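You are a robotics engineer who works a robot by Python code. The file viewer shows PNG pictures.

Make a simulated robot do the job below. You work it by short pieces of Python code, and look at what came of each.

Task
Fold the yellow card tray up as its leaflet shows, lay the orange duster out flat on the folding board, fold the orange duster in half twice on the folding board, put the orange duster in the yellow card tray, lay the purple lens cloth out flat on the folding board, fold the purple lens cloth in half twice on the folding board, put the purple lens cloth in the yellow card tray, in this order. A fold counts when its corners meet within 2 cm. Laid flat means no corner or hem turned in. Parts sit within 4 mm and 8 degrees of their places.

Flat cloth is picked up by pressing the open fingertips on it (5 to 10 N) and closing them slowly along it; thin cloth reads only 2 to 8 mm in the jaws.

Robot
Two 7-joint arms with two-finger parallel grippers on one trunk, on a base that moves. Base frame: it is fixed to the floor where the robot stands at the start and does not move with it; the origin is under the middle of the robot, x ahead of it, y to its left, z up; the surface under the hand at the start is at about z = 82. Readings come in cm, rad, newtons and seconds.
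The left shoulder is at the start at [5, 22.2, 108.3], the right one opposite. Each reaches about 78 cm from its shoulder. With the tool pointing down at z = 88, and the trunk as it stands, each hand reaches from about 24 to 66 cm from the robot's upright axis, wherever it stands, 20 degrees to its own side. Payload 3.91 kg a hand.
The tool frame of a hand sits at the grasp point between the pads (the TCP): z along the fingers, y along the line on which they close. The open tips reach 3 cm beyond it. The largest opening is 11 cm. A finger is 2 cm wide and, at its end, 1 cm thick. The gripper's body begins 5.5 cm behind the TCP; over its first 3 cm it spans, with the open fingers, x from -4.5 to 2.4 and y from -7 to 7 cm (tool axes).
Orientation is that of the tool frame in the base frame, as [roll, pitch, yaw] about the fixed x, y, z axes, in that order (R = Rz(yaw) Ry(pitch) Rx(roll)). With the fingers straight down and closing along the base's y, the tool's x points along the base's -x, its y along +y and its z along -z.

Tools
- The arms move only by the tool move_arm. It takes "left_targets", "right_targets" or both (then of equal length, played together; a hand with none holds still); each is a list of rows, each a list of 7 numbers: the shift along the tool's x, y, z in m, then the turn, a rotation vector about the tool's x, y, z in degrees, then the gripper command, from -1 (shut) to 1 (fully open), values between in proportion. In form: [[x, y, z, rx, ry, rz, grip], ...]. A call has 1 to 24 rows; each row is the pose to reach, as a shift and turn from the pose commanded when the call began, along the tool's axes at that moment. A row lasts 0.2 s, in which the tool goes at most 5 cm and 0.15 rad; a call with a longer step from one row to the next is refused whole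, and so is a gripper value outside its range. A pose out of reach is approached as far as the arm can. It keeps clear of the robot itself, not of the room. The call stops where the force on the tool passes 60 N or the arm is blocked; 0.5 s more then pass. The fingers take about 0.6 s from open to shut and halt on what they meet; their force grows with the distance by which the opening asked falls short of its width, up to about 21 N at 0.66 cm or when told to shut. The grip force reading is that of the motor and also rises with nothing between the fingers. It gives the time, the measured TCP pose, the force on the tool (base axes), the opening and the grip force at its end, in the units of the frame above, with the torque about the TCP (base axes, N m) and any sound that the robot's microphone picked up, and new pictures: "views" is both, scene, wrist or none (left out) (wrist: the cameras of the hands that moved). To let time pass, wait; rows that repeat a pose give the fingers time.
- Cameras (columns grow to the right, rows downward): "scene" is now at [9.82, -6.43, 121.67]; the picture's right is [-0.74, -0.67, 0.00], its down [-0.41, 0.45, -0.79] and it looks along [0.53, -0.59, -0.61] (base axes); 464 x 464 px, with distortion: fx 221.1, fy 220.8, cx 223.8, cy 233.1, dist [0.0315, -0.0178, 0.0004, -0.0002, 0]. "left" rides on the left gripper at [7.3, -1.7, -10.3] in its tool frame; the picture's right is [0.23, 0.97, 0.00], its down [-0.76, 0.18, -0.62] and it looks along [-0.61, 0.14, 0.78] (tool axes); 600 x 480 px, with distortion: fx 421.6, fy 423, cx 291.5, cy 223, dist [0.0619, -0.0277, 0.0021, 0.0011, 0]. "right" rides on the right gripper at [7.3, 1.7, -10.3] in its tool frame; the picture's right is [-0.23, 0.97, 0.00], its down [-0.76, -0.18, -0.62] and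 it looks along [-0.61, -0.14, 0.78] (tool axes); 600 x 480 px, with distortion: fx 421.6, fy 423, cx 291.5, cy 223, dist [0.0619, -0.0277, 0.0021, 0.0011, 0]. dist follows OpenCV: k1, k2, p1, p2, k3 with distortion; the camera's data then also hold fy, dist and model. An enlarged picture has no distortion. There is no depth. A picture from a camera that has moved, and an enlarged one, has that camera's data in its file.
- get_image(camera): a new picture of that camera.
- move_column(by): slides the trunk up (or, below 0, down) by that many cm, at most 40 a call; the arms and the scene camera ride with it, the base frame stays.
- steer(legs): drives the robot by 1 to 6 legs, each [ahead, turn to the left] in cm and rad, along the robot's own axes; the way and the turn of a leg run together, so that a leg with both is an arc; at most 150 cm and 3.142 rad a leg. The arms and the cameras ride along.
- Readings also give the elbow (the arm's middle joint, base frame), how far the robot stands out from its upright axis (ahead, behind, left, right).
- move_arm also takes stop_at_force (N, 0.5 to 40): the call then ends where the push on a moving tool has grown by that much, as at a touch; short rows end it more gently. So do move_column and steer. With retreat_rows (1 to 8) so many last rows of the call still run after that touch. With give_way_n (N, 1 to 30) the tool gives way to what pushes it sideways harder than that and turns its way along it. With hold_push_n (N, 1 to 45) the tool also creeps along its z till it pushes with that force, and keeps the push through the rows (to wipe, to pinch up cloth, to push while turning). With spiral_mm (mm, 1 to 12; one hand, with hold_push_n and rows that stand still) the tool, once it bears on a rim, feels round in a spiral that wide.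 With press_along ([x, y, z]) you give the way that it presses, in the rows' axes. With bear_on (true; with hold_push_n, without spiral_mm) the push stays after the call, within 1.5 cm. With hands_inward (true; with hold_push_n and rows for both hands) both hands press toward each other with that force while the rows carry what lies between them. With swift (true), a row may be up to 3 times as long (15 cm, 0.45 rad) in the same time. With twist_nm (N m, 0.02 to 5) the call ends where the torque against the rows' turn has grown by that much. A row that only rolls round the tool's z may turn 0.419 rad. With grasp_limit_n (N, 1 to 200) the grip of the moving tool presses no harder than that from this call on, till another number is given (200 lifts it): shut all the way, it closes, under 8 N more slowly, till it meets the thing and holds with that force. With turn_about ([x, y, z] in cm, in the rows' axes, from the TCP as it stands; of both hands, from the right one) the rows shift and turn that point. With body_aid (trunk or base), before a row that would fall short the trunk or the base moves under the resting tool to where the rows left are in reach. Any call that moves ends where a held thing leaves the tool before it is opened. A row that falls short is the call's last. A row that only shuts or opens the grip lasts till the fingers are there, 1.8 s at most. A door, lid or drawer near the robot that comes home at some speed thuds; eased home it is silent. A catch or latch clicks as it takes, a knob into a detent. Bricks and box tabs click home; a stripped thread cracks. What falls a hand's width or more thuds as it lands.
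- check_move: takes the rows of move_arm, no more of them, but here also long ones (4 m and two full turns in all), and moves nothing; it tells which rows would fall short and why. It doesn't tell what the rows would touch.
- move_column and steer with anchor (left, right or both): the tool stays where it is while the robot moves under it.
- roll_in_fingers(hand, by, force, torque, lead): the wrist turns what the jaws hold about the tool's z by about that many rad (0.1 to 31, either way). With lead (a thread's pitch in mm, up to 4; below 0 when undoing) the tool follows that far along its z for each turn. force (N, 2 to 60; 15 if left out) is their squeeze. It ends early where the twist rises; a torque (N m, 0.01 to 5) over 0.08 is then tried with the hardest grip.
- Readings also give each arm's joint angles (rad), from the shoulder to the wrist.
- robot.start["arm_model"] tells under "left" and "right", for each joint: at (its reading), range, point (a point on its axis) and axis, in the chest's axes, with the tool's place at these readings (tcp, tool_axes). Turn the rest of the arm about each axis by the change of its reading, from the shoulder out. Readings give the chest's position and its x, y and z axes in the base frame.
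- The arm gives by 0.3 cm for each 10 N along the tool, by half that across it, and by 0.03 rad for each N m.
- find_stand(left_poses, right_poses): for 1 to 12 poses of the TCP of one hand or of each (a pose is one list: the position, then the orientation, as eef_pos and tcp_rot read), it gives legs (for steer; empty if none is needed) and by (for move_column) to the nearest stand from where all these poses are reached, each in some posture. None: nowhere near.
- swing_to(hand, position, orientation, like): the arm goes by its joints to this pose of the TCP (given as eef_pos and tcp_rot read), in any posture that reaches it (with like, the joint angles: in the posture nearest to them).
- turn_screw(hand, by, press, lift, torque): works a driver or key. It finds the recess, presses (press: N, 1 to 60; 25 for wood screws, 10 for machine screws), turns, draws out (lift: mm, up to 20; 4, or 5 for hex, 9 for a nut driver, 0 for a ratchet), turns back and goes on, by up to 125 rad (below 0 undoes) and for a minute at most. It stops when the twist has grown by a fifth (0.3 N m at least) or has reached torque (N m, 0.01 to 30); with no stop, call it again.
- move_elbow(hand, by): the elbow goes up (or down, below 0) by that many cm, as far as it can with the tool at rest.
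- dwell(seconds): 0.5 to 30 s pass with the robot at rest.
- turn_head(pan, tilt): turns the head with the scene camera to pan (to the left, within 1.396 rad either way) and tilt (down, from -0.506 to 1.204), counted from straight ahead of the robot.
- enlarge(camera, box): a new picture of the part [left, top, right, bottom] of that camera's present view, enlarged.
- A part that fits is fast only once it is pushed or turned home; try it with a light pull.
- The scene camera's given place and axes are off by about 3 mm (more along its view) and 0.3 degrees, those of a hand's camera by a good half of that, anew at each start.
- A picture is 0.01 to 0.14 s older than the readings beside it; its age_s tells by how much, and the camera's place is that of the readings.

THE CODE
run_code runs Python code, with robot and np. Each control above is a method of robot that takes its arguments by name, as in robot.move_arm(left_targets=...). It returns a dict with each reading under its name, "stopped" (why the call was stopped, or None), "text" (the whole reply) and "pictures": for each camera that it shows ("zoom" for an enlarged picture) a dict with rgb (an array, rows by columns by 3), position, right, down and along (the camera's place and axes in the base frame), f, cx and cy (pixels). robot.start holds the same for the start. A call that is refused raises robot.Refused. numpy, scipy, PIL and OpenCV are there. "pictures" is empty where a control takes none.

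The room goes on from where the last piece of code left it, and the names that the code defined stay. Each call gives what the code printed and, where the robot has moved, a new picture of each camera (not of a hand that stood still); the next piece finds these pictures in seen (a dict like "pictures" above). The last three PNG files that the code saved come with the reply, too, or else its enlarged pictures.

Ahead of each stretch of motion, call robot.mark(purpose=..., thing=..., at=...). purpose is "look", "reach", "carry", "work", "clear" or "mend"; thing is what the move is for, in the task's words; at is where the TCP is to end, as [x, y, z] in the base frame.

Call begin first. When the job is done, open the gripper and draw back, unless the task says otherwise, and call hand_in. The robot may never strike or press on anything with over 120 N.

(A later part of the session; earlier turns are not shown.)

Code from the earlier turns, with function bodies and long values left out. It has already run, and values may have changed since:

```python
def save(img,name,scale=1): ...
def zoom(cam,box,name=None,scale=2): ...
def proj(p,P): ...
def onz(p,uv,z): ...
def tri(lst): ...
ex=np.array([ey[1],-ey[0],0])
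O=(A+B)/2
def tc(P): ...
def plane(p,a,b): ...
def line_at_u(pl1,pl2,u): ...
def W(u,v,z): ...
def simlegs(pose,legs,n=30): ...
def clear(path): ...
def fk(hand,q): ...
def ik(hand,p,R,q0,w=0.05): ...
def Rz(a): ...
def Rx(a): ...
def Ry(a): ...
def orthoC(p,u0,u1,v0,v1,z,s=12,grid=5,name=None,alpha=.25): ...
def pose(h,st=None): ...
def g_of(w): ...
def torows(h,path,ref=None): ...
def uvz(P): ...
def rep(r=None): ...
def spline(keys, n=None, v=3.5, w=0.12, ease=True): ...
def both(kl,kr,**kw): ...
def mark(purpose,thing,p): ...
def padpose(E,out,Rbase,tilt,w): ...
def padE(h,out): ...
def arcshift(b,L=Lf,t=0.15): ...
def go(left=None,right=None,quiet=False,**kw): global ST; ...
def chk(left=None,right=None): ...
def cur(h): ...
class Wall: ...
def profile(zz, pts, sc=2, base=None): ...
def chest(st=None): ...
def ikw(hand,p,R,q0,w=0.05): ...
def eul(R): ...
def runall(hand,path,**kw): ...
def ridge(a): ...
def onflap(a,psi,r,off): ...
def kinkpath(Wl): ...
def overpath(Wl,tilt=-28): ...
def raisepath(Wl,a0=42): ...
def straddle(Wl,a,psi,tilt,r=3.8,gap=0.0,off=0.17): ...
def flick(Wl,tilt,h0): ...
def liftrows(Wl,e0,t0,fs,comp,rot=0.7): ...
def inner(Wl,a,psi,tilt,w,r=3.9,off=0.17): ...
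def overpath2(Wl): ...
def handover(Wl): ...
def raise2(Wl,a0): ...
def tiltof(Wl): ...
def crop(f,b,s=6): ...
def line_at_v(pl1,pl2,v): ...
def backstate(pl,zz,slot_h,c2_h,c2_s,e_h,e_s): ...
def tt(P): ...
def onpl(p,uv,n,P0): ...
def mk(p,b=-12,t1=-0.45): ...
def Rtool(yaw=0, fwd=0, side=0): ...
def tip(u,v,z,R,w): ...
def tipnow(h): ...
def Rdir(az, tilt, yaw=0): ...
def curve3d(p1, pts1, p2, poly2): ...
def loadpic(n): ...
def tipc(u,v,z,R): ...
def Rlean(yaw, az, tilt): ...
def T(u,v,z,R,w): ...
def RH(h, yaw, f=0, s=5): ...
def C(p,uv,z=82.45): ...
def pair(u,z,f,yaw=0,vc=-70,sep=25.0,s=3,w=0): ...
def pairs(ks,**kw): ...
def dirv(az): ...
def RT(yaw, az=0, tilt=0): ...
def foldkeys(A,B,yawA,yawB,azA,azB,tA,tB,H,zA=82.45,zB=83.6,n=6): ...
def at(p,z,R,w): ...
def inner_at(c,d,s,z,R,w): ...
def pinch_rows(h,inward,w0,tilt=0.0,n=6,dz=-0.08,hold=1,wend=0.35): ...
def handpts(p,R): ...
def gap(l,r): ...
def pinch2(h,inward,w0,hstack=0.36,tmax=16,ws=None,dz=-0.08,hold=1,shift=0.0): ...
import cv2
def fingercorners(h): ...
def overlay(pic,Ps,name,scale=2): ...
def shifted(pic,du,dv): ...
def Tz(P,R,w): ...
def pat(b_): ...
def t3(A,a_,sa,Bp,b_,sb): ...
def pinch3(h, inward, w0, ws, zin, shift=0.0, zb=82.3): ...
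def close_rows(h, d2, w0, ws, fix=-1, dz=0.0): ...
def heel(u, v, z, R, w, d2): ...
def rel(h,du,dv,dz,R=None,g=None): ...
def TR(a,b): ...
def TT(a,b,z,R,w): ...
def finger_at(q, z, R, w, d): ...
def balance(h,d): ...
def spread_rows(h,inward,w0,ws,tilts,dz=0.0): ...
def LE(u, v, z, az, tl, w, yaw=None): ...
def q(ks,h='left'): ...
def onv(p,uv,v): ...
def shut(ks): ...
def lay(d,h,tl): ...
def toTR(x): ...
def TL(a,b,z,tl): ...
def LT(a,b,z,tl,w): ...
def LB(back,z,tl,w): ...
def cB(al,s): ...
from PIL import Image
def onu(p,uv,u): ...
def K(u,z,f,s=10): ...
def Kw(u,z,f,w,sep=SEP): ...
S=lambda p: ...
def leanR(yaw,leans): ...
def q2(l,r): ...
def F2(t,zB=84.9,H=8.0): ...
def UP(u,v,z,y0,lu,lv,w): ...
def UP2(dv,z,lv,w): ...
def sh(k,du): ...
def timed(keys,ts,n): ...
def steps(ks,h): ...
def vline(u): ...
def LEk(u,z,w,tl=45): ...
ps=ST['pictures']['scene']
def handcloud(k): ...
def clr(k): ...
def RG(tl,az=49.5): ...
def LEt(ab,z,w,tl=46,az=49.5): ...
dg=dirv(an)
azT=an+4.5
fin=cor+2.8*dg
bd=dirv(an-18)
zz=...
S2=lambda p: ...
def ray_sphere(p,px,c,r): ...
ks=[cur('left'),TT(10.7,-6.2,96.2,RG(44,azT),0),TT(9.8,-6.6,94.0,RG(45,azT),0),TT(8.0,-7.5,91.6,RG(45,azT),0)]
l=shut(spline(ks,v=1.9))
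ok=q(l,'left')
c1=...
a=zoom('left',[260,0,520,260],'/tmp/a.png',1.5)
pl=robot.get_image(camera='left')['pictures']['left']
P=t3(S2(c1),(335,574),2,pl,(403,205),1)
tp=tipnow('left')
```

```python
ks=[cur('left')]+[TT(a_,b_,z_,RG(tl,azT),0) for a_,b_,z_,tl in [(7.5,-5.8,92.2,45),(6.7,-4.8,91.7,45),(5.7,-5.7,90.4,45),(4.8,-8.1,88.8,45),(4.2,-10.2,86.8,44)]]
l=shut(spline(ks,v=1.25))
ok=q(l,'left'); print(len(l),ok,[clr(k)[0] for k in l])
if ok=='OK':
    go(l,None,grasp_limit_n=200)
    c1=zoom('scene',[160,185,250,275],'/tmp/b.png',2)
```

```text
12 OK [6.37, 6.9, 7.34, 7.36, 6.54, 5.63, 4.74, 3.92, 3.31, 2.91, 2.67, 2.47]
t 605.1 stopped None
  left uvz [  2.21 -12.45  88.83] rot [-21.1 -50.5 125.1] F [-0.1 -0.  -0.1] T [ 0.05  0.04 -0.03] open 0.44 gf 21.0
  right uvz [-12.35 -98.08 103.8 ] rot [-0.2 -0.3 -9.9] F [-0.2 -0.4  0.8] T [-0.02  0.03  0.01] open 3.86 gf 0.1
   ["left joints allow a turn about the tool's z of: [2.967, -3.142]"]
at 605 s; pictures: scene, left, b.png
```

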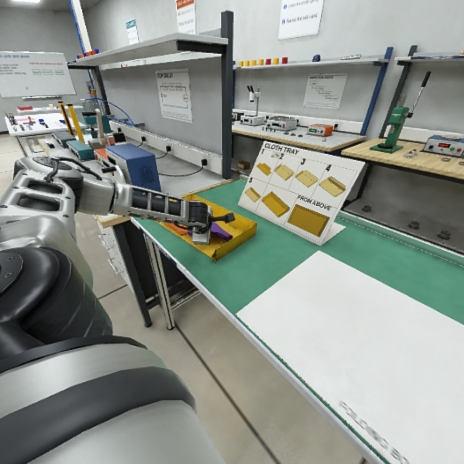

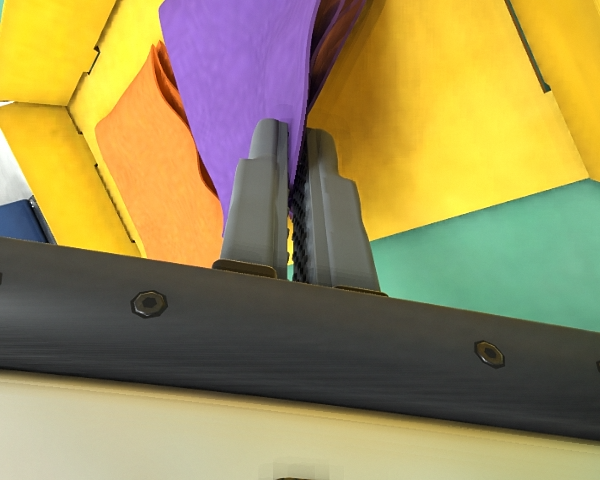

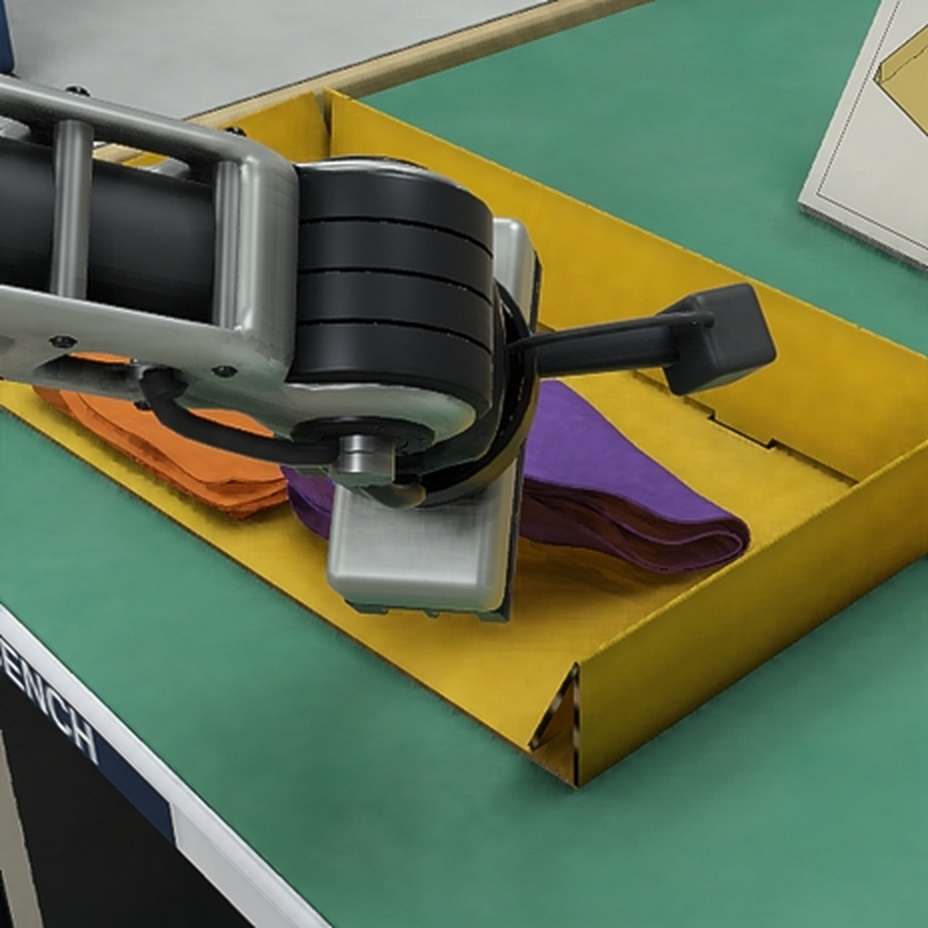

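```python
ks=[cur('left'),TT(3.8,-11.35,85.0,RG(42,azT),0),TT(*fin,83.7,RG(40,azT),0)]
l=shut(spline(ks,v=1.2))
ok=q(l,'left'); print(len(l),ok,[clr(k) for k in l])
if ok=='OK':
    go(l,None,grasp_limit_n=200)
    print(toTR(tipnow('left')))
    l=[LEt(fin-0.17*dg-s*bd,z,w,40,azT) for s,z,w in [(0,83.5,1.2),(0,83.4,2.3),(0.3,83.35,3.2),(1.1,83.3,3.5),(2.0,83.3,3.5),(2.9,83.3,3.5),(3.5,83.35,3.5)]]
    ok=q(l,'left'); print(ok,[clr(k) for k in l])
    if ok=='OK':
        mark('clear','folded purple lens cloth',l[-1][0])
        go(l,None)
        a=zoom('left',[130,0,490,288],'/tmp/a.png',1.5)
        c1=zoom('scene',[160,185,250,275],'/tmp/b.png',2)
```

```text
5 OK [(2.31, 85.51), (2.08, 84.86), (1.75, 84.13), (1.44, 83.43), (1.2, 82.91)]
t 606.5 stopped None
  left uvz [  1.77 -14.15  86.04] rot [-19.8 -46.3 126.5] F [1.  0.4 2.7] T [ 0.13 -0.1  -0.03] open 0.48 gf 20.5
  right uvz [-12.35 -98.09 103.8 ] rot [-0.2 -0.3 -9.9] F [-1.3 -0.7 -0.4] T [-0.   -0.03  0.04] open 3.86 gf 0.0
   ["left joints allow a turn about the tool's z of: [2.967, -3.142]"]
[  3.6 -12.   83.8]
OK [(1.15, 82.86), (1.08, 82.76), (1.26, 82.71), (1.32, 82.66), (1.34, 82.66), (1.55, 82.66), (1.48, 82.71)]
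t 609.0 stopped None
  left uvz [ -0.37 -14.88  86.7 ] rot [-19.5 -46.  126.5] F [ 0.1 -0.6  0.1] T [0. 0. 0.] open 3.56 gf 0.1
  right uvz [-12.36 -98.08 103.8 ] rot [-0.2 -0.3 -9.9] F [-0.2 -0.4 -0.3] T [ 0.02 -0.04  0.01] open 3.86 gf 0.0
   ["left joints allow a turn about the tool's z of: [2.967, -2.967]"]
at 609 s; pictures: scene, left, a.png, b.png
```

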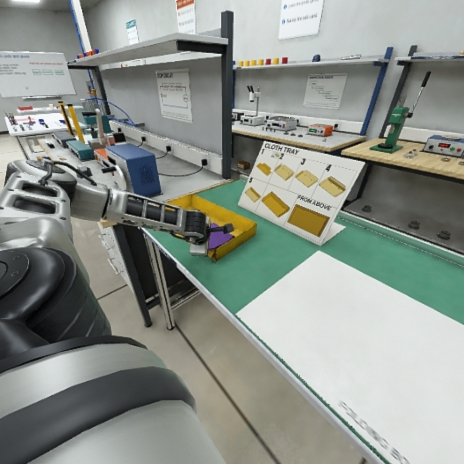

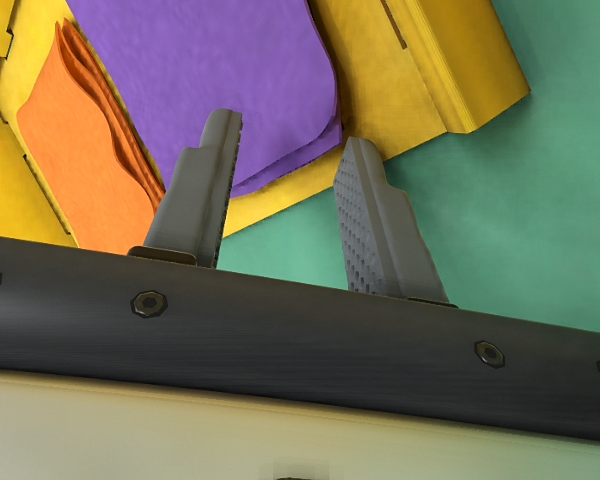

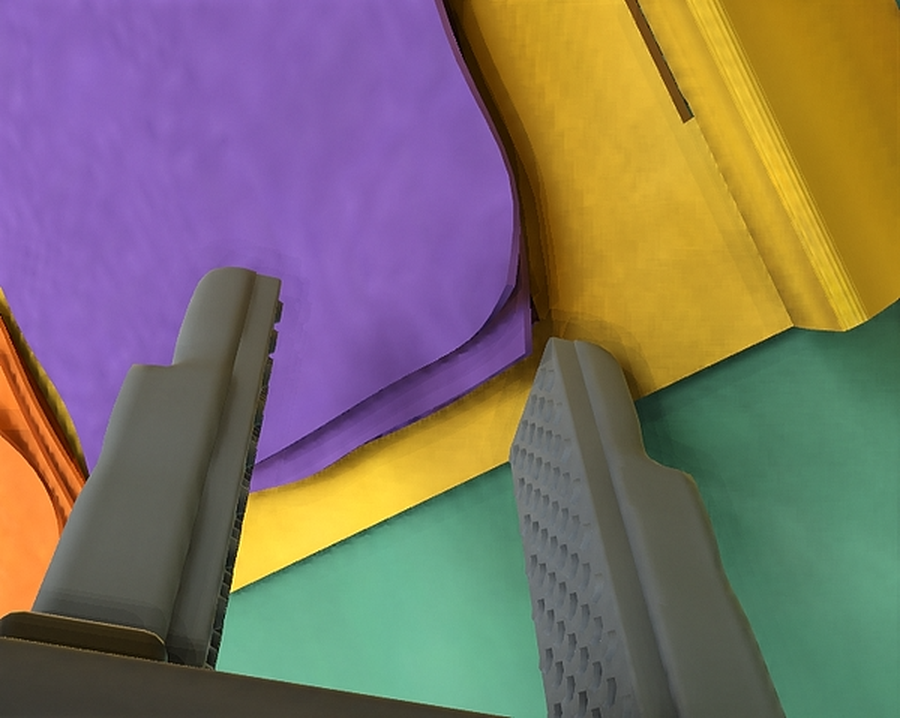

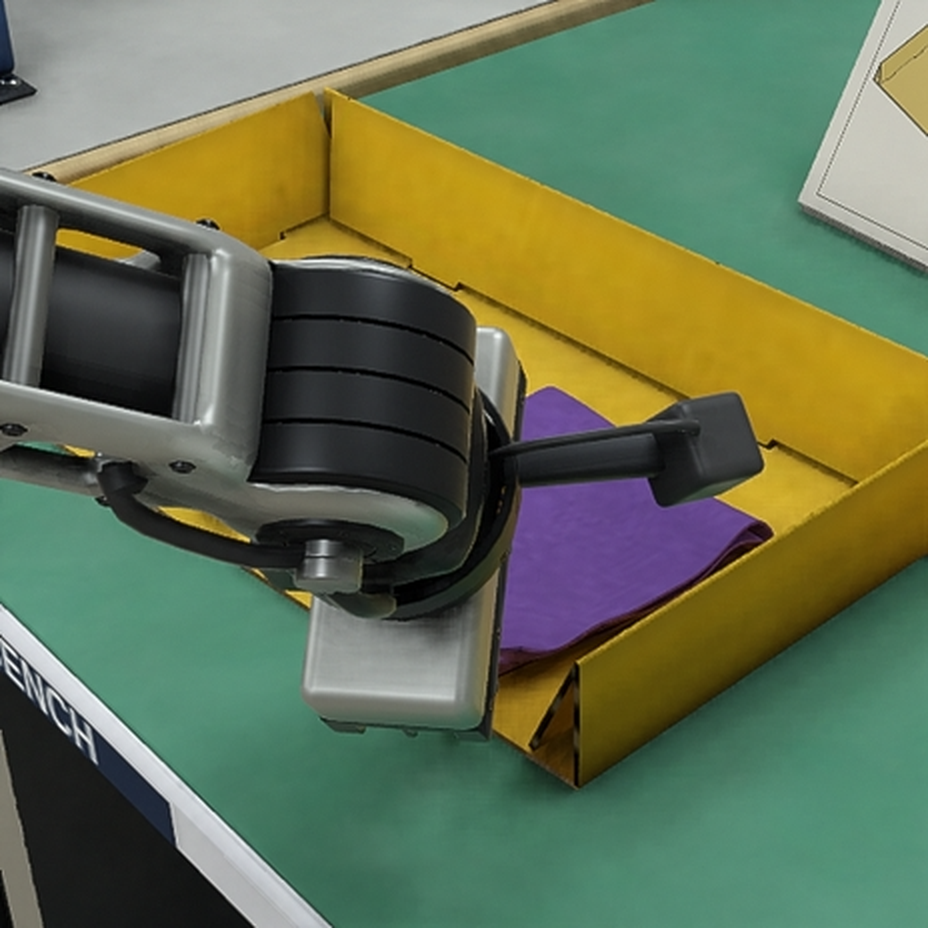

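```python
v1=zoom('left',[290,90,380,162],'/tmp/a.png',1.5)
ks=[cur('left'),LEt(fin-0.17*dg-4.4*bd,84.6,3.6,40,azT),LEt(np.array([-2.3,-13.3]),89,4.5,36,azT),LEt(np.array([-2.5,-12.0]),94,6,28,azT)]
l=spline(ks,v=2.6)
ok=q(l,'left'); print(len(l),ok,[clr(k)[0] for k in l])
if ok=='OK':
    mark('clear','yellow card tray',l[-1][0])
    go(l,None)
    pl=robot.get_image(camera='left')['pictures']['left']
    print(proj(pl,W(*TR(1.5,-13.5),83.3)),proj(ps,W(*TR(1.5,-13.5),83.3)))
    c1=zoom('scene',[160,195,250,285],'/tmp/b.png',2)
```

```text
7 OK [1.92, 2.77, 3.87, 4.96, 6.17, 7.45, 8.46]
t 610.8 stopped None
  left uvz [ -1.93 -12.54  97.96] rot [-13.5 -32.2 129.8] F [ 0.3 -0.4 -0.8] T [ 0.01 -0.01  0.02] open 5.95 gf 0.0
  right uvz [-12.35 -98.08 103.8 ] rot [-0.2 -0.3 -9.9] F [ 0.8  0.3 -0.5] T [ 0.   -0.02 -0.01] open 3.86 gf 0.0
   ["left joints allow a turn about the tool's z of: [2.269, -3.665]"]
[[424.67395213  15.7110615 ]] [[205.77388668 247.77662104]]
at 611 s; pictures: scene, left, a.png, b.png
```

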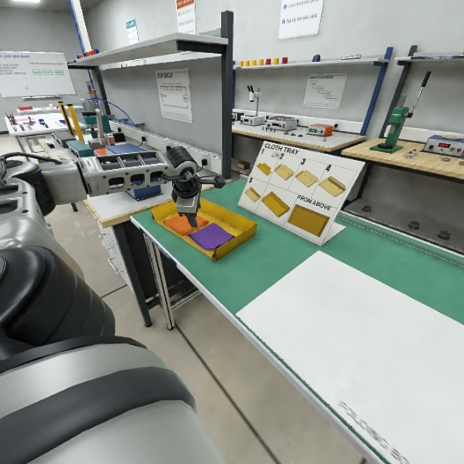

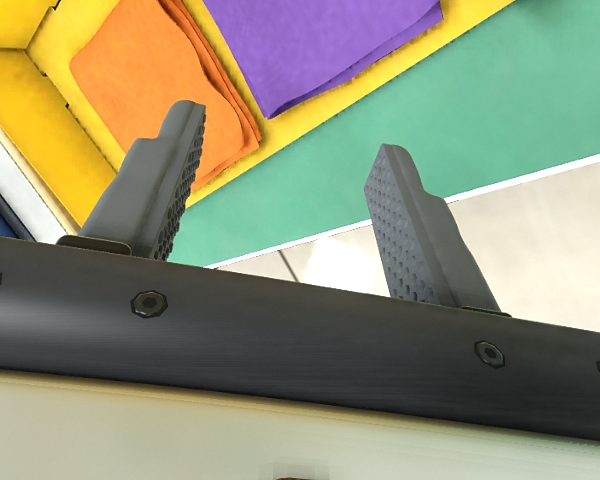

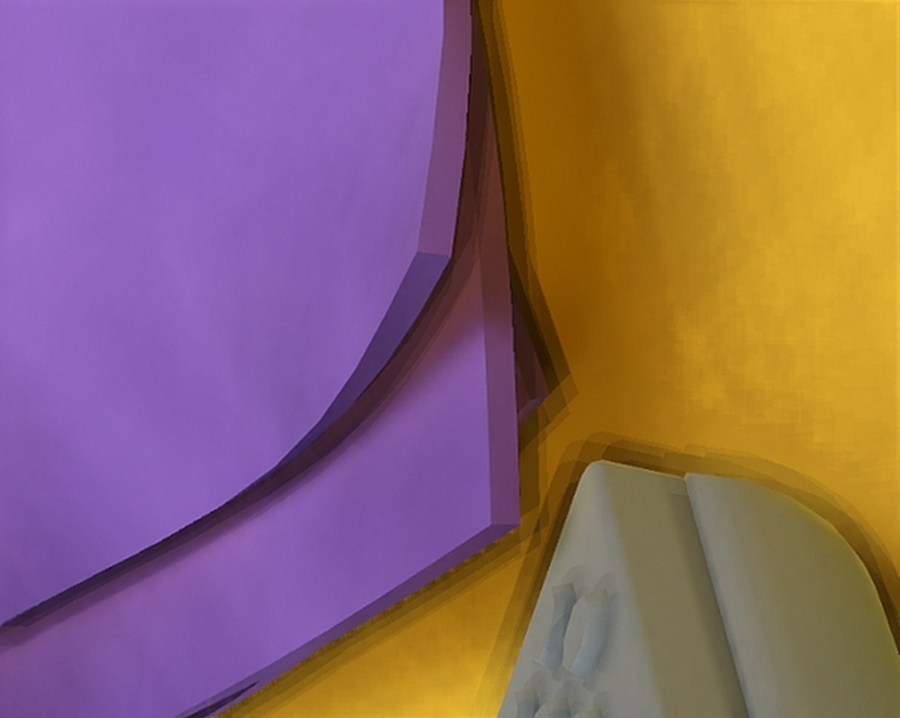

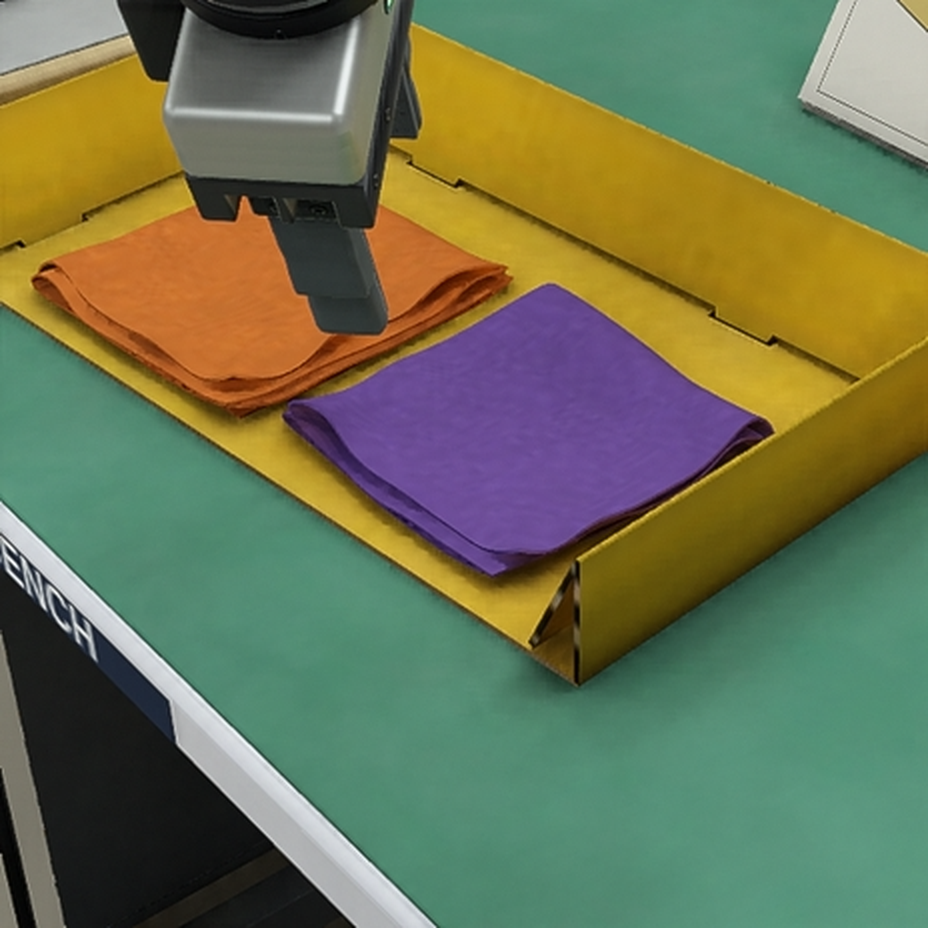

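```python
v2=zoom('left',[390,0,470,64],'/tmp/a.png',1.5)
s3=zoom('scene',[198,240,220,262]); s4=zoom('scene',[172,222,194,244])
save(np.hstack([s3['rgb'],s4['rgb']]),'/tmp/b.png',1.6)
v3=zoom('left',[215,105,295,169],'/tmp/c.png',1.5)
```

```text
at 611 s; pictures: a.png, b.png, c.png
```

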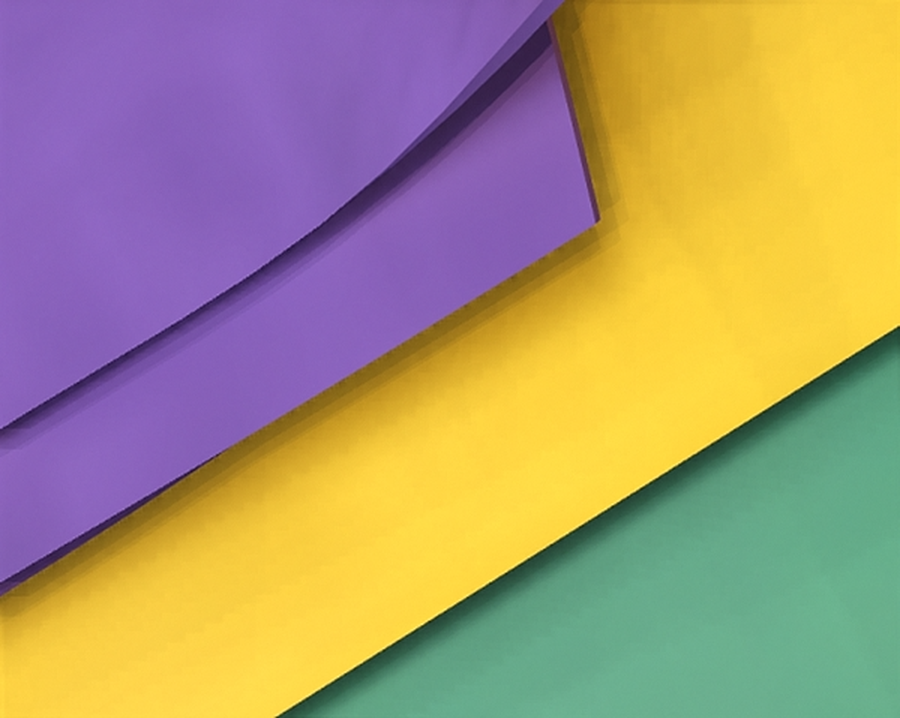

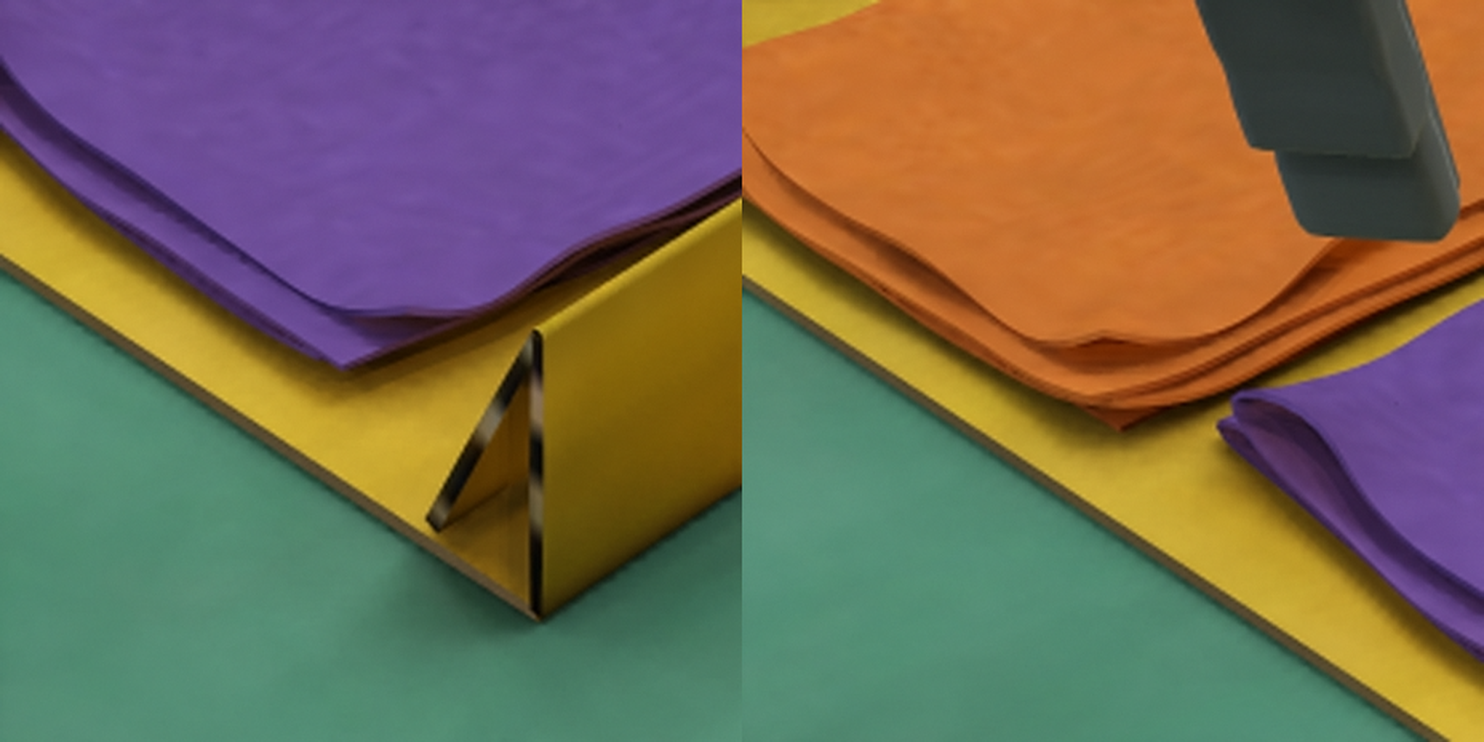

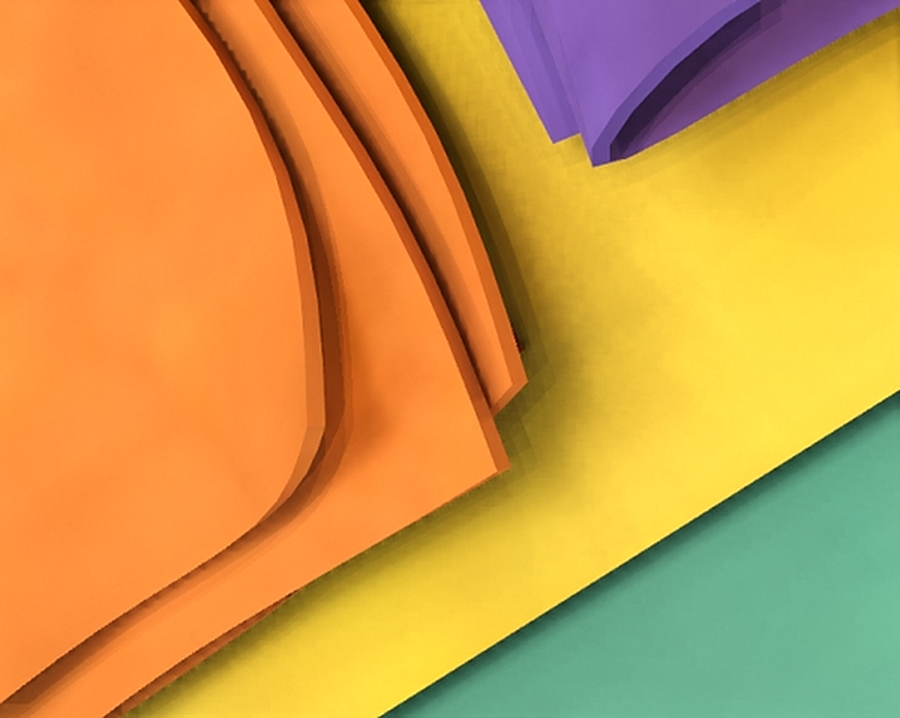

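```python
L3=t3(v1,(505,524),1.5,v2,(597,221),1.5); L3b=t3(S2(s3),(341,365),1.6,v1,(505,524),1.5); L4=t3(S2(s3),(400,312),1.6,v1,(433,255),1.5)
print('lens',L3,L3b,L4)
for z_ in (82.35,82.6,82.9):
    L1=C(v1,(548/1.5,393/1.5),z_); print(L1,toTR(L1),np.linalg.norm(L1-L4[0]).round(2),np.linalg.norm(L1-L3b[0]).round(2))
print(np.linalg.norm(L3b[0]-L4[0]).round(2))
D=[t3(S2(s4),x,1.6,v3,y,1.5) for x,y in [((379,428),(523,349)),((373,404),(520,380)),((344,398),(503,467)),((362,336),(315,427))]]
for x in D: print(x,toTR(x[0]))
print(np.round([[np.linalg.norm(x[0]-y[0]) for x in D] for y in D],2))
```

```text
lens (array([  0.55, -15.27,  83.84]), 0.0) (array([  0.61, -15.32,  83.59]), 0.2) (array([  1.44, -15.8 ,  84.28]), 0.07)
[  0.92 -14.6   82.35] [  1.3 -13.6  82.4] 2.33 1.47
[  0.92 -14.77  82.6 ] [  1.2 -13.8  82.6] 2.04 1.17
[  0.91 -14.98  82.9 ] [  1.2 -14.   82.9] 1.69 0.83
1.18
(array([-0.26, -1.59, 82.96]), 0.15) [ 1.1 -0.6 83. ]
(array([-0.42, -1.88, 83.61]), 0.09) [ 0.9 -0.9 83.6]
(array([-0.82, -1.63, 83.81]), 0.14) [ 0.5 -0.6 83.8]
(array([-2.000e-02, -9.300e-01,  8.431e+01]), 0.19) [ 1.4  0.1 84.3]
[[0.   0.73 1.02 1.52]
 [0.73 0.   0.51 1.25]
 [1.02 0.51 0.   1.17]
 [1.52 1.25 1.17 0.  ]]
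at 611 s; pictures: none, as the robot has not moved
```

```python
s5=zoom('scene',[203,245,215,257])
im=np.array(Image.fromarray(s5['rgb']).resize((928,928),Image.BICUBIC)).astype(float)
im=np.clip((im/255)**0.6*255,0,255).astype(np.uint8).copy()
o=proj(S2(s5),W(*L3[0]))[0]*2; print(o)
cv2.circle(im,tuple(int(x) for x in o),5,(255,255,255),1)
for z_ in (82.35,82.6,82.9,83.2,83.5):
    L1=C(v1,(548/1.5,393/1.5),z_); uv=proj(S2(s5),W(*L1))[0]*2; print(z_,L1,uv,proj(v2,W(*L1))[0]*1.5)
    cv2.circle(im,tuple(int(x) for x in uv),4,(255,0,0),1)
save(im,'/tmp/a.png')
print(C(S2(s3),(537/1.6,620/1.6),82.0),C(v1,(0,0),82))
```

```text
[407.13076945 426.39338042]
82.35 [  0.92 -14.6   82.35] [402.66022734 486.8662522 ] [486.83560366 185.6719762 ]
82.6 [  0.92 -14.77  82.6 ] [410.7319968  477.02189134] [510.8099792  171.67278162]
82.9 [  0.91 -14.98  82.9 ] [420.11713313 465.73339415] [542.55505747 155.78381446]
83.2 [  0.9  -15.18  83.2 ] [429.04267933 453.93751613] [573.17887568 140.59661607]
83.5 [  0.89 -15.39  83.5 ] [438.57945391 442.46226962] [607.00677754 123.66749555]
[  0.36 -20.18  82.  ] [  3.26 -12.61  82.  ]
at 611 s; pictures: a.png
```

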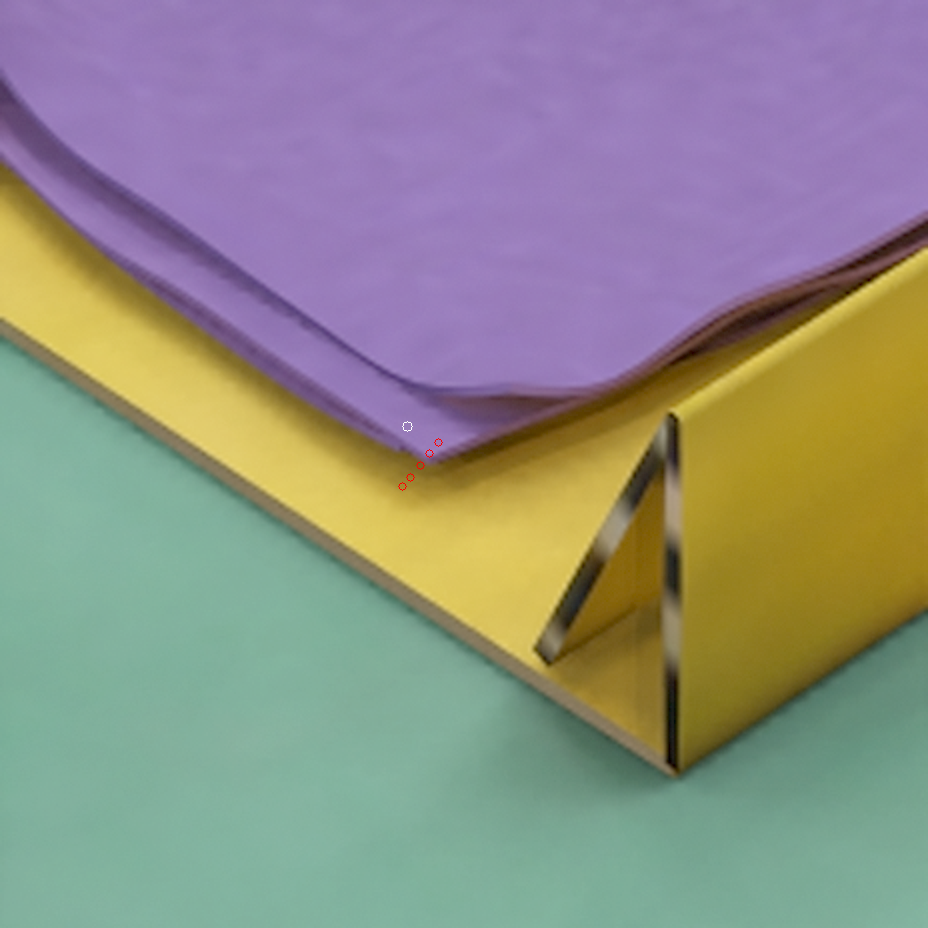

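```python
def camat(k):
    p,R=k[0],k[1]; c=dict(pl); c['position']=p+R@np.array([7.3,-1.7,-10.3]); c['right']=R@np.array([0.23,0.97,0]); c['down']=R@np.array([-0.76,0.18,-0.62]); c['along']=R@np.array([-0.61,0.14,0.78]); return c
tg=W(0.9,-15,83.5)
for (u,v,z,az_,tl) in [(-8,-14,88,30,68),(-9,-13,87.5,25,70),(-9,-12,88,20,68),(-10,-14,88,30,70),(-10,-11,88,15,68)]:
    k=T(u,v,z,RT(az_+90,az_,tl),7); c=camat(k); cp=uvz(c['position']); d=np.array([0.9,-15,83.5])-cp
    hc=np.array([uvz(x) for x in handcloud(k)[::7]]); m=hc[hc[:,0]>-10.5]
    print((u,v,z,az_,tl),proj(c,tg)[0].round(),'cam',cp,'az',np.degrees(np.arctan2(d[1],d[0])).round(),'el',np.degrees(np.arcsin(d[2]/np.linalg.norm(d))).round(),'minz over bench',m[:,2].min(),clr(k),q(spline([cur('left'),k]),'left')[:60])
```

```text
(-8, -14, 88, 30, 68) [352. -40.] cam [-14.48 -26.17  94.56] az 36.0 el -30.0 minz over bench 83.83 (8.84, 83.83) left hand would fall short: row 9 (row 9: joint 2, 5 at its 
(-9, -13, 87.5, 25, 70) [345. -64.] cam [-16.71 -24.65  93.65] az 29.0 el -27.0 minz over bench 83.27 (10.06, 83.25) OK
(-9, -12, 88, 20, 68) [348. -70.] cam [-17.49 -22.86  94.56] az 23.0 el -29.0 minz over bench 84.14 (10.74, 83.83) OK
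(-10, -14, 88, 30, 70) [349. -73.] cam [-16.67 -26.28  94.15] az 33.0 el -27.0 minz over bench 91.29 (10.67, 83.75) left hand would fall short: row 8, 9 (row 8: joint 2, 5 at i
(-10, -11, 88, 15, 68) [339. -88.] cam [-19.41 -21.08  94.56] az 17.0 el -28.0 minz over bench 91.25 (12.19, 83.83) OK
at 611 s; pictures: scene
```

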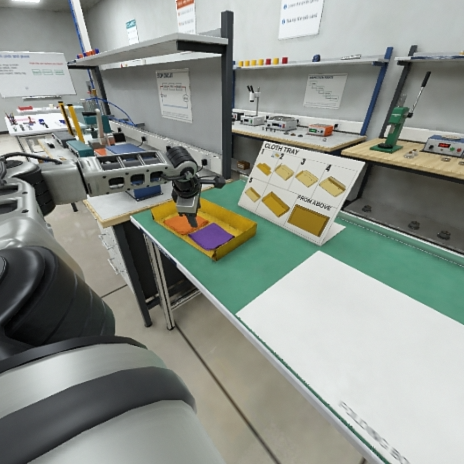

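```python
acc=[zoom('scene',[200,244,212,256]) for _ in range(6)]
s6=acc[0]; im=np.mean([x['rgb'].astype(float) for x in acc],0)
im=cv2.resize(im,(928,928),interpolation=cv2.INTER_CUBIC)
bl=cv2.GaussianBlur(im,(0,0),7); im2=im+1.2*(im-bl)
g=im2[...,2]; g=np.clip((g-30)/(175-30),0,1)*255
save(np.hstack([np.clip(im2*1.3,0,255),np.dstack([g]*3)]),'/tmp/a.png',0.85)
v4=zoom('left',[360,0,460,80],'/tmp/b.png',1.5)
```

```text
at 611 s; pictures: a.png, b.png
```

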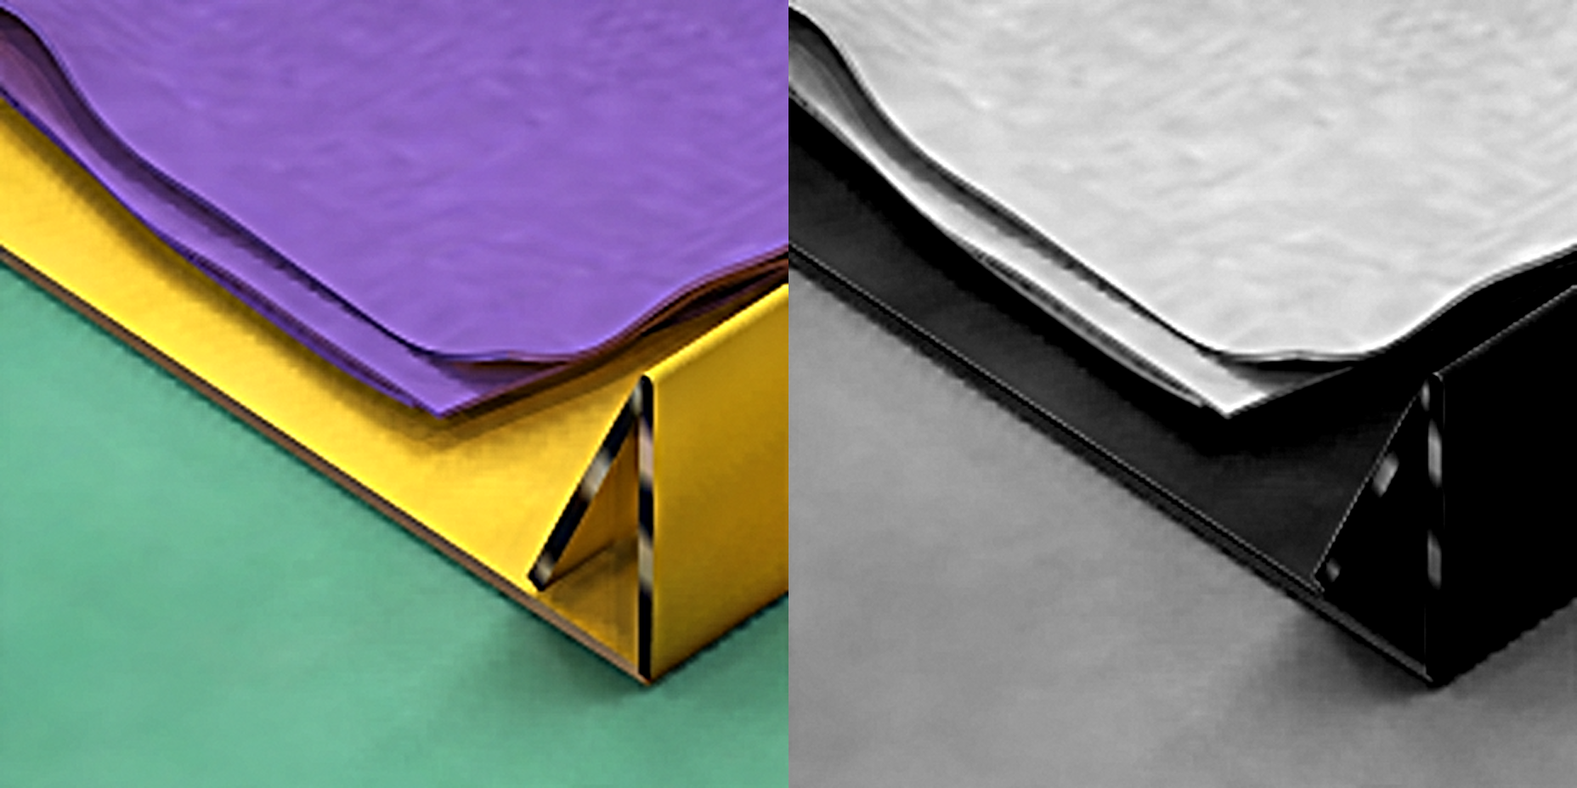

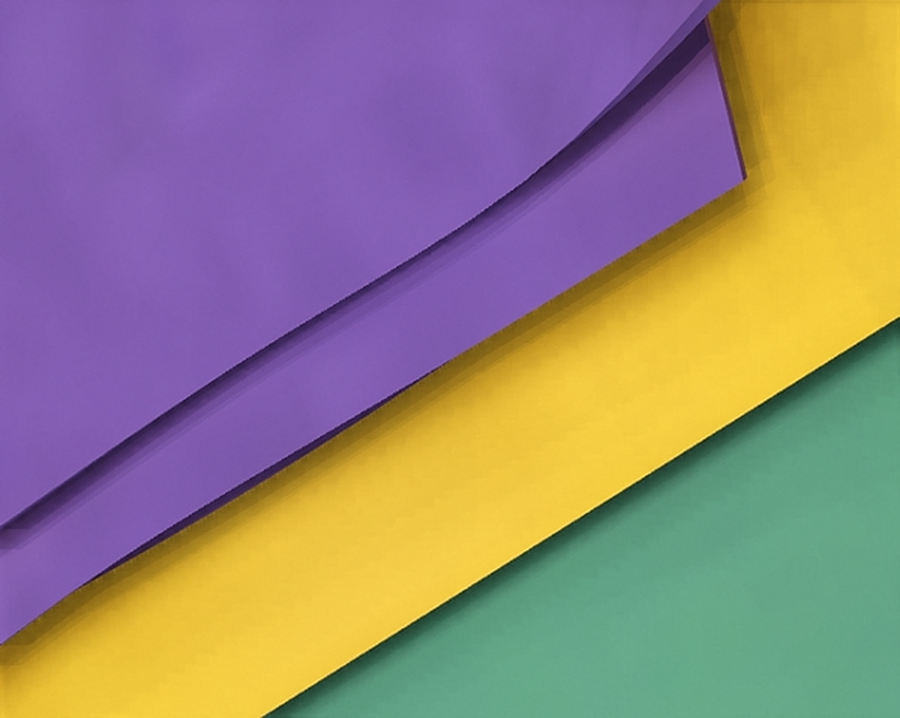

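```python
res=[]
for u in (-6,-8,-10):
  for v in (-10,-12,-14):
    for z in (85,86.5,88):
      for az_ in (-5,5,15):
        for tl in (64,72,78):
            k=T(u,v,z,RT(az_+90,az_,tl),7); c=camat(k); px=proj(c,tg)[0]
            if not (255<px[0]<440 and 35<px[1]<115): continue
            cp=uvz(c['position']); d=np.array([0.9,-15,83.5])-cp
            hc=handcloud(k); uu=(hc-O)@ex; mz=hc[uu>-11,2].min() if (uu>-11).any() else 99
            if mz<83.8: continue
            res.append((round(float(np.degrees(np.arcsin(-d[2]/np.linalg.norm(d)))),1),(u,v,z,az_,tl),px.round(),round(float(mz),1),round(float(np.degrees(np.arctan2(d[1],d[0])))),k))
res.sort(key=lambda x:x[0]); print(len(res))
for x in res[:14]: print(x[:5],clr(x[5]),q(spline([cur('left'),x[5]]),'left')[:70])
```

```text
5
(22.9, (-10, -14, 88, -5, 72), array([306.,  56.]), 84.7, 12) (10.74, 83.65) OK
(27.0, (-10, -14, 88, -5, 64), array([278.,  49.]), 91.1, 13) (10.28, 83.96) OK
(29.0, (-8, -14, 88, -5, 64), array([294.,  59.]), 84.0, 14) (8.72, 83.96) OK
(31.4, (-6, -14, 88, -5, 64), array([312.,  72.]), 84.0, 16) (7.38, 83.96) OK
(32.1, (-6, -14, 88, 5, 64), array([320.,  48.]), 84.0, 23) (7.44, 83.96) OK
at 611 s; pictures: scene
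```

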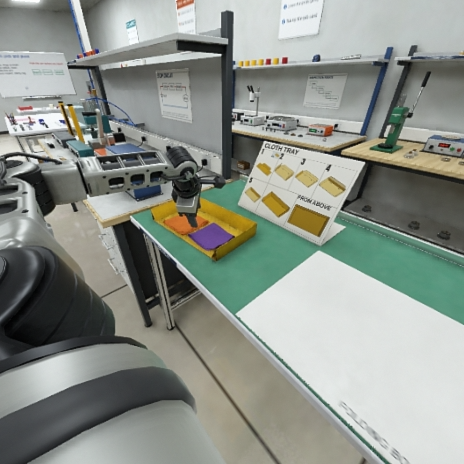

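```python
ks=[cur('left'),T(-6.5,-13,94,RT(108,18,48),6.6),T(-10.5,-14,88.3,RT(85,-5,72),7)]
l=spline(ks,v=3,w=0.125)
mzs=[]
for k in l:
    hc=handcloud(k); uu=(hc-O)@ex; mzs.append(round(float(hc[uu>-11,2].min()),1) if (uu>-11).any() else 99)
ok=q(l,'left'); print(len(l),ok,mzs,[clr(k)[0] for k in l])
if ok=='OK' and min(mzs)>84:
    mark('look','corners of the purple lens cloth in the tray',l[-1][0])
    go(l,None)
    pl2=robot.get_image(camera='left')['pictures']['left']; x,y=proj(pl2,tg)[0].astype(int); y=max(y,40); print(x,y)
    v5=zoom('left',[int(x-55),int(y-40),int(x+45),int(y+40)],'/tmp/a.png',2)
```

```text
12 OK [93.4, 93.1, 92.7, 92.2, 91.5, 90.8, 89.8, 88.7, 87.4, 87.0, 92.4, 91.6] [8.62, 8.87, 9.2, 9.62, 10.07, 10.47, 10.76, 11.06, 11.25, 11.17, 11.19, 11.27]
t 613.8 stopped None
  left uvz [-13.18 -13.71  89.17] rot [-57.3 -52.4  72.5] F [-0.1 -0.2 -0.4] T [-0.01  0.01  0.03] open 6.94 gf 0.0
  right uvz [-12.36 -98.08 103.8 ] rot [-0.2 -0.3 -9.9] F [-0.4 -0.1 -0.6] T [-0.01  0.04  0.02] open 3.86 gf 0.2
   ["left joints allow a turn about the tool's z of: [0.175, -6.283]"]
307 51
at 614 s; pictures: scene, left, a.png
```

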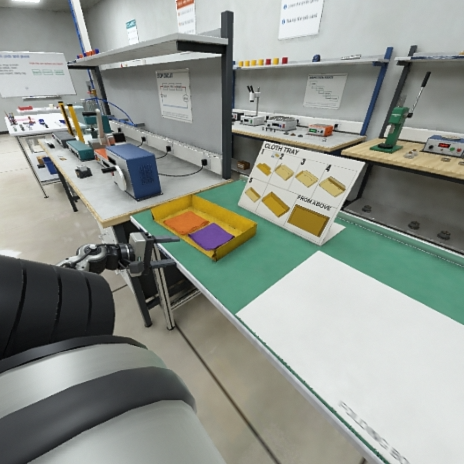

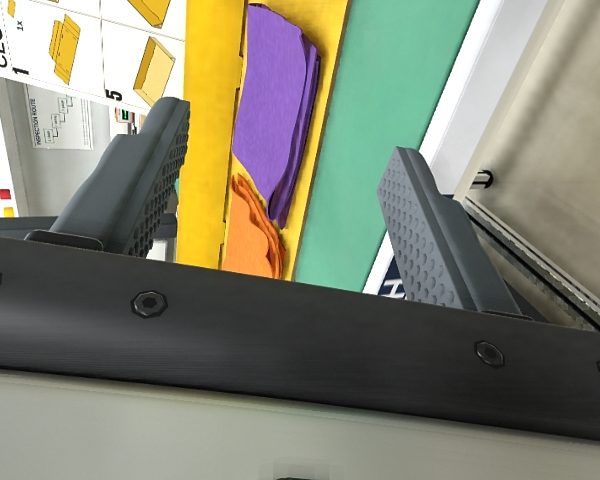

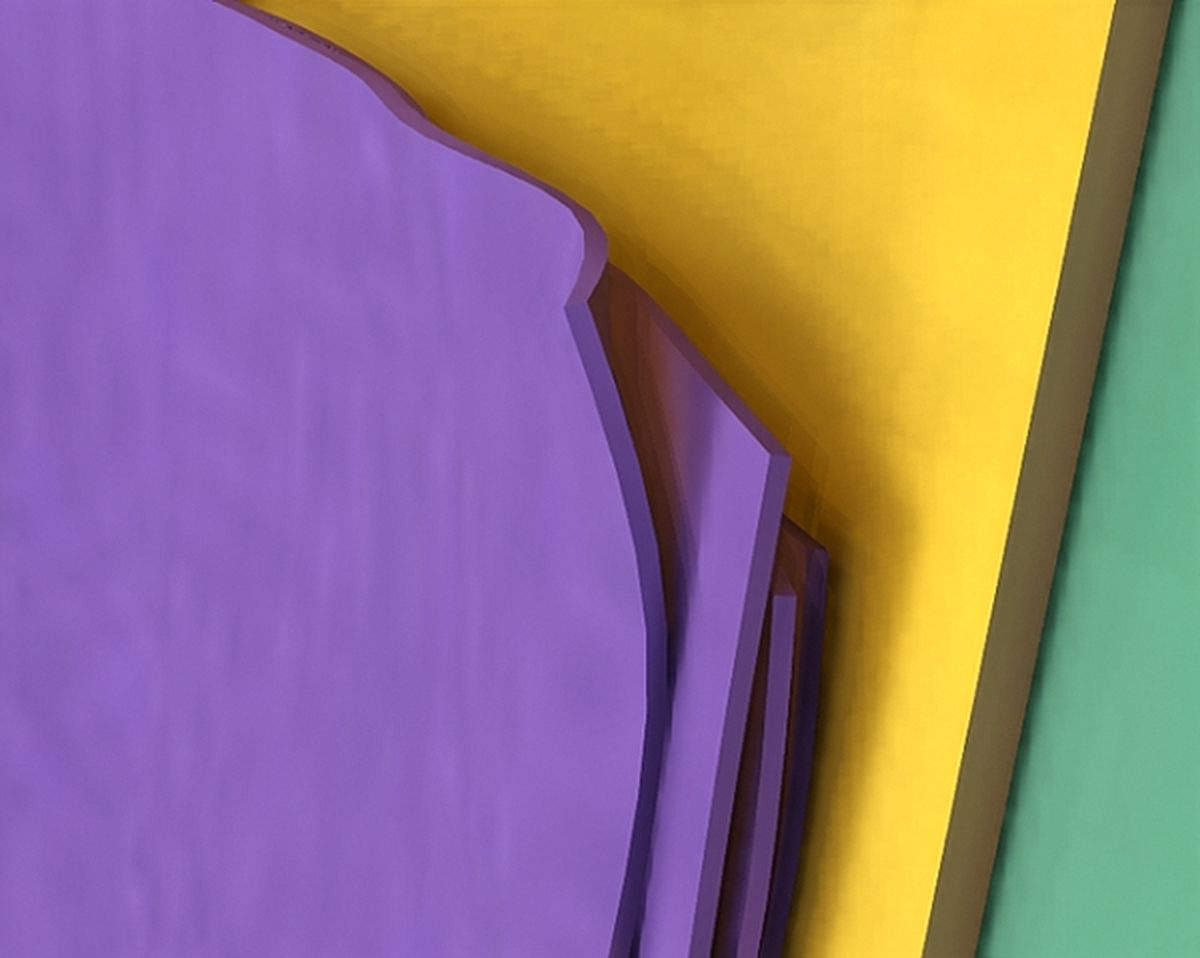

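```python
Q4=t3(v5,(577,303),2,v1,(433,255),1.5); Q3=t3(v5,(780,455),2,v1,(505,524),1.5); Q1=t3(v5,(822,552),2,v1,(548,393),1.5)
print(Q1,Q3,Q4)
for z_ in np.arange(Q1[0][2]+0.1,Q3[0][2]-0.05,0.1):
    Q2=C(v5,(785/2,595/2),z_); print(round(z_,2),Q2,[round(float(np.linalg.norm(Q2-x[0])),2) for x in (Q1,Q3,Q4)])
print([round(float(np.linalg.norm(x[0]-y[0])),2) for x,y in ((Q1,Q3),(Q1,Q4),(Q3,Q4))])
zz=zoom('scene',[145,175,265,275],'/tmp/b.png',2.2)
```

```text
(array([  0.92, -14.76,  82.57]), 0.01) (array([  0.52, -15.1 ,  83.23]), 0.22) (array([  1.43, -15.59,  83.96]), 0.08)
82.67 [  1.02 -14.52  82.67] [0.28, 0.95, 1.73]
82.77 [  0.81 -14.56  82.77] [0.3, 0.77, 1.69]
82.87 [  0.6  -14.61  82.87] [0.46, 0.61, 1.68]
82.97 [  0.38 -14.66  82.97] [0.68, 0.53, 1.72]
83.07 [  0.17 -14.71  83.07] [0.9, 0.55, 1.78]
83.17 [-4.000e-02 -1.476e+01  8.317e+01] [1.13, 0.66, 1.86]
[0.84, 1.7, 1.27]
at 614 s; pictures: b.png
```

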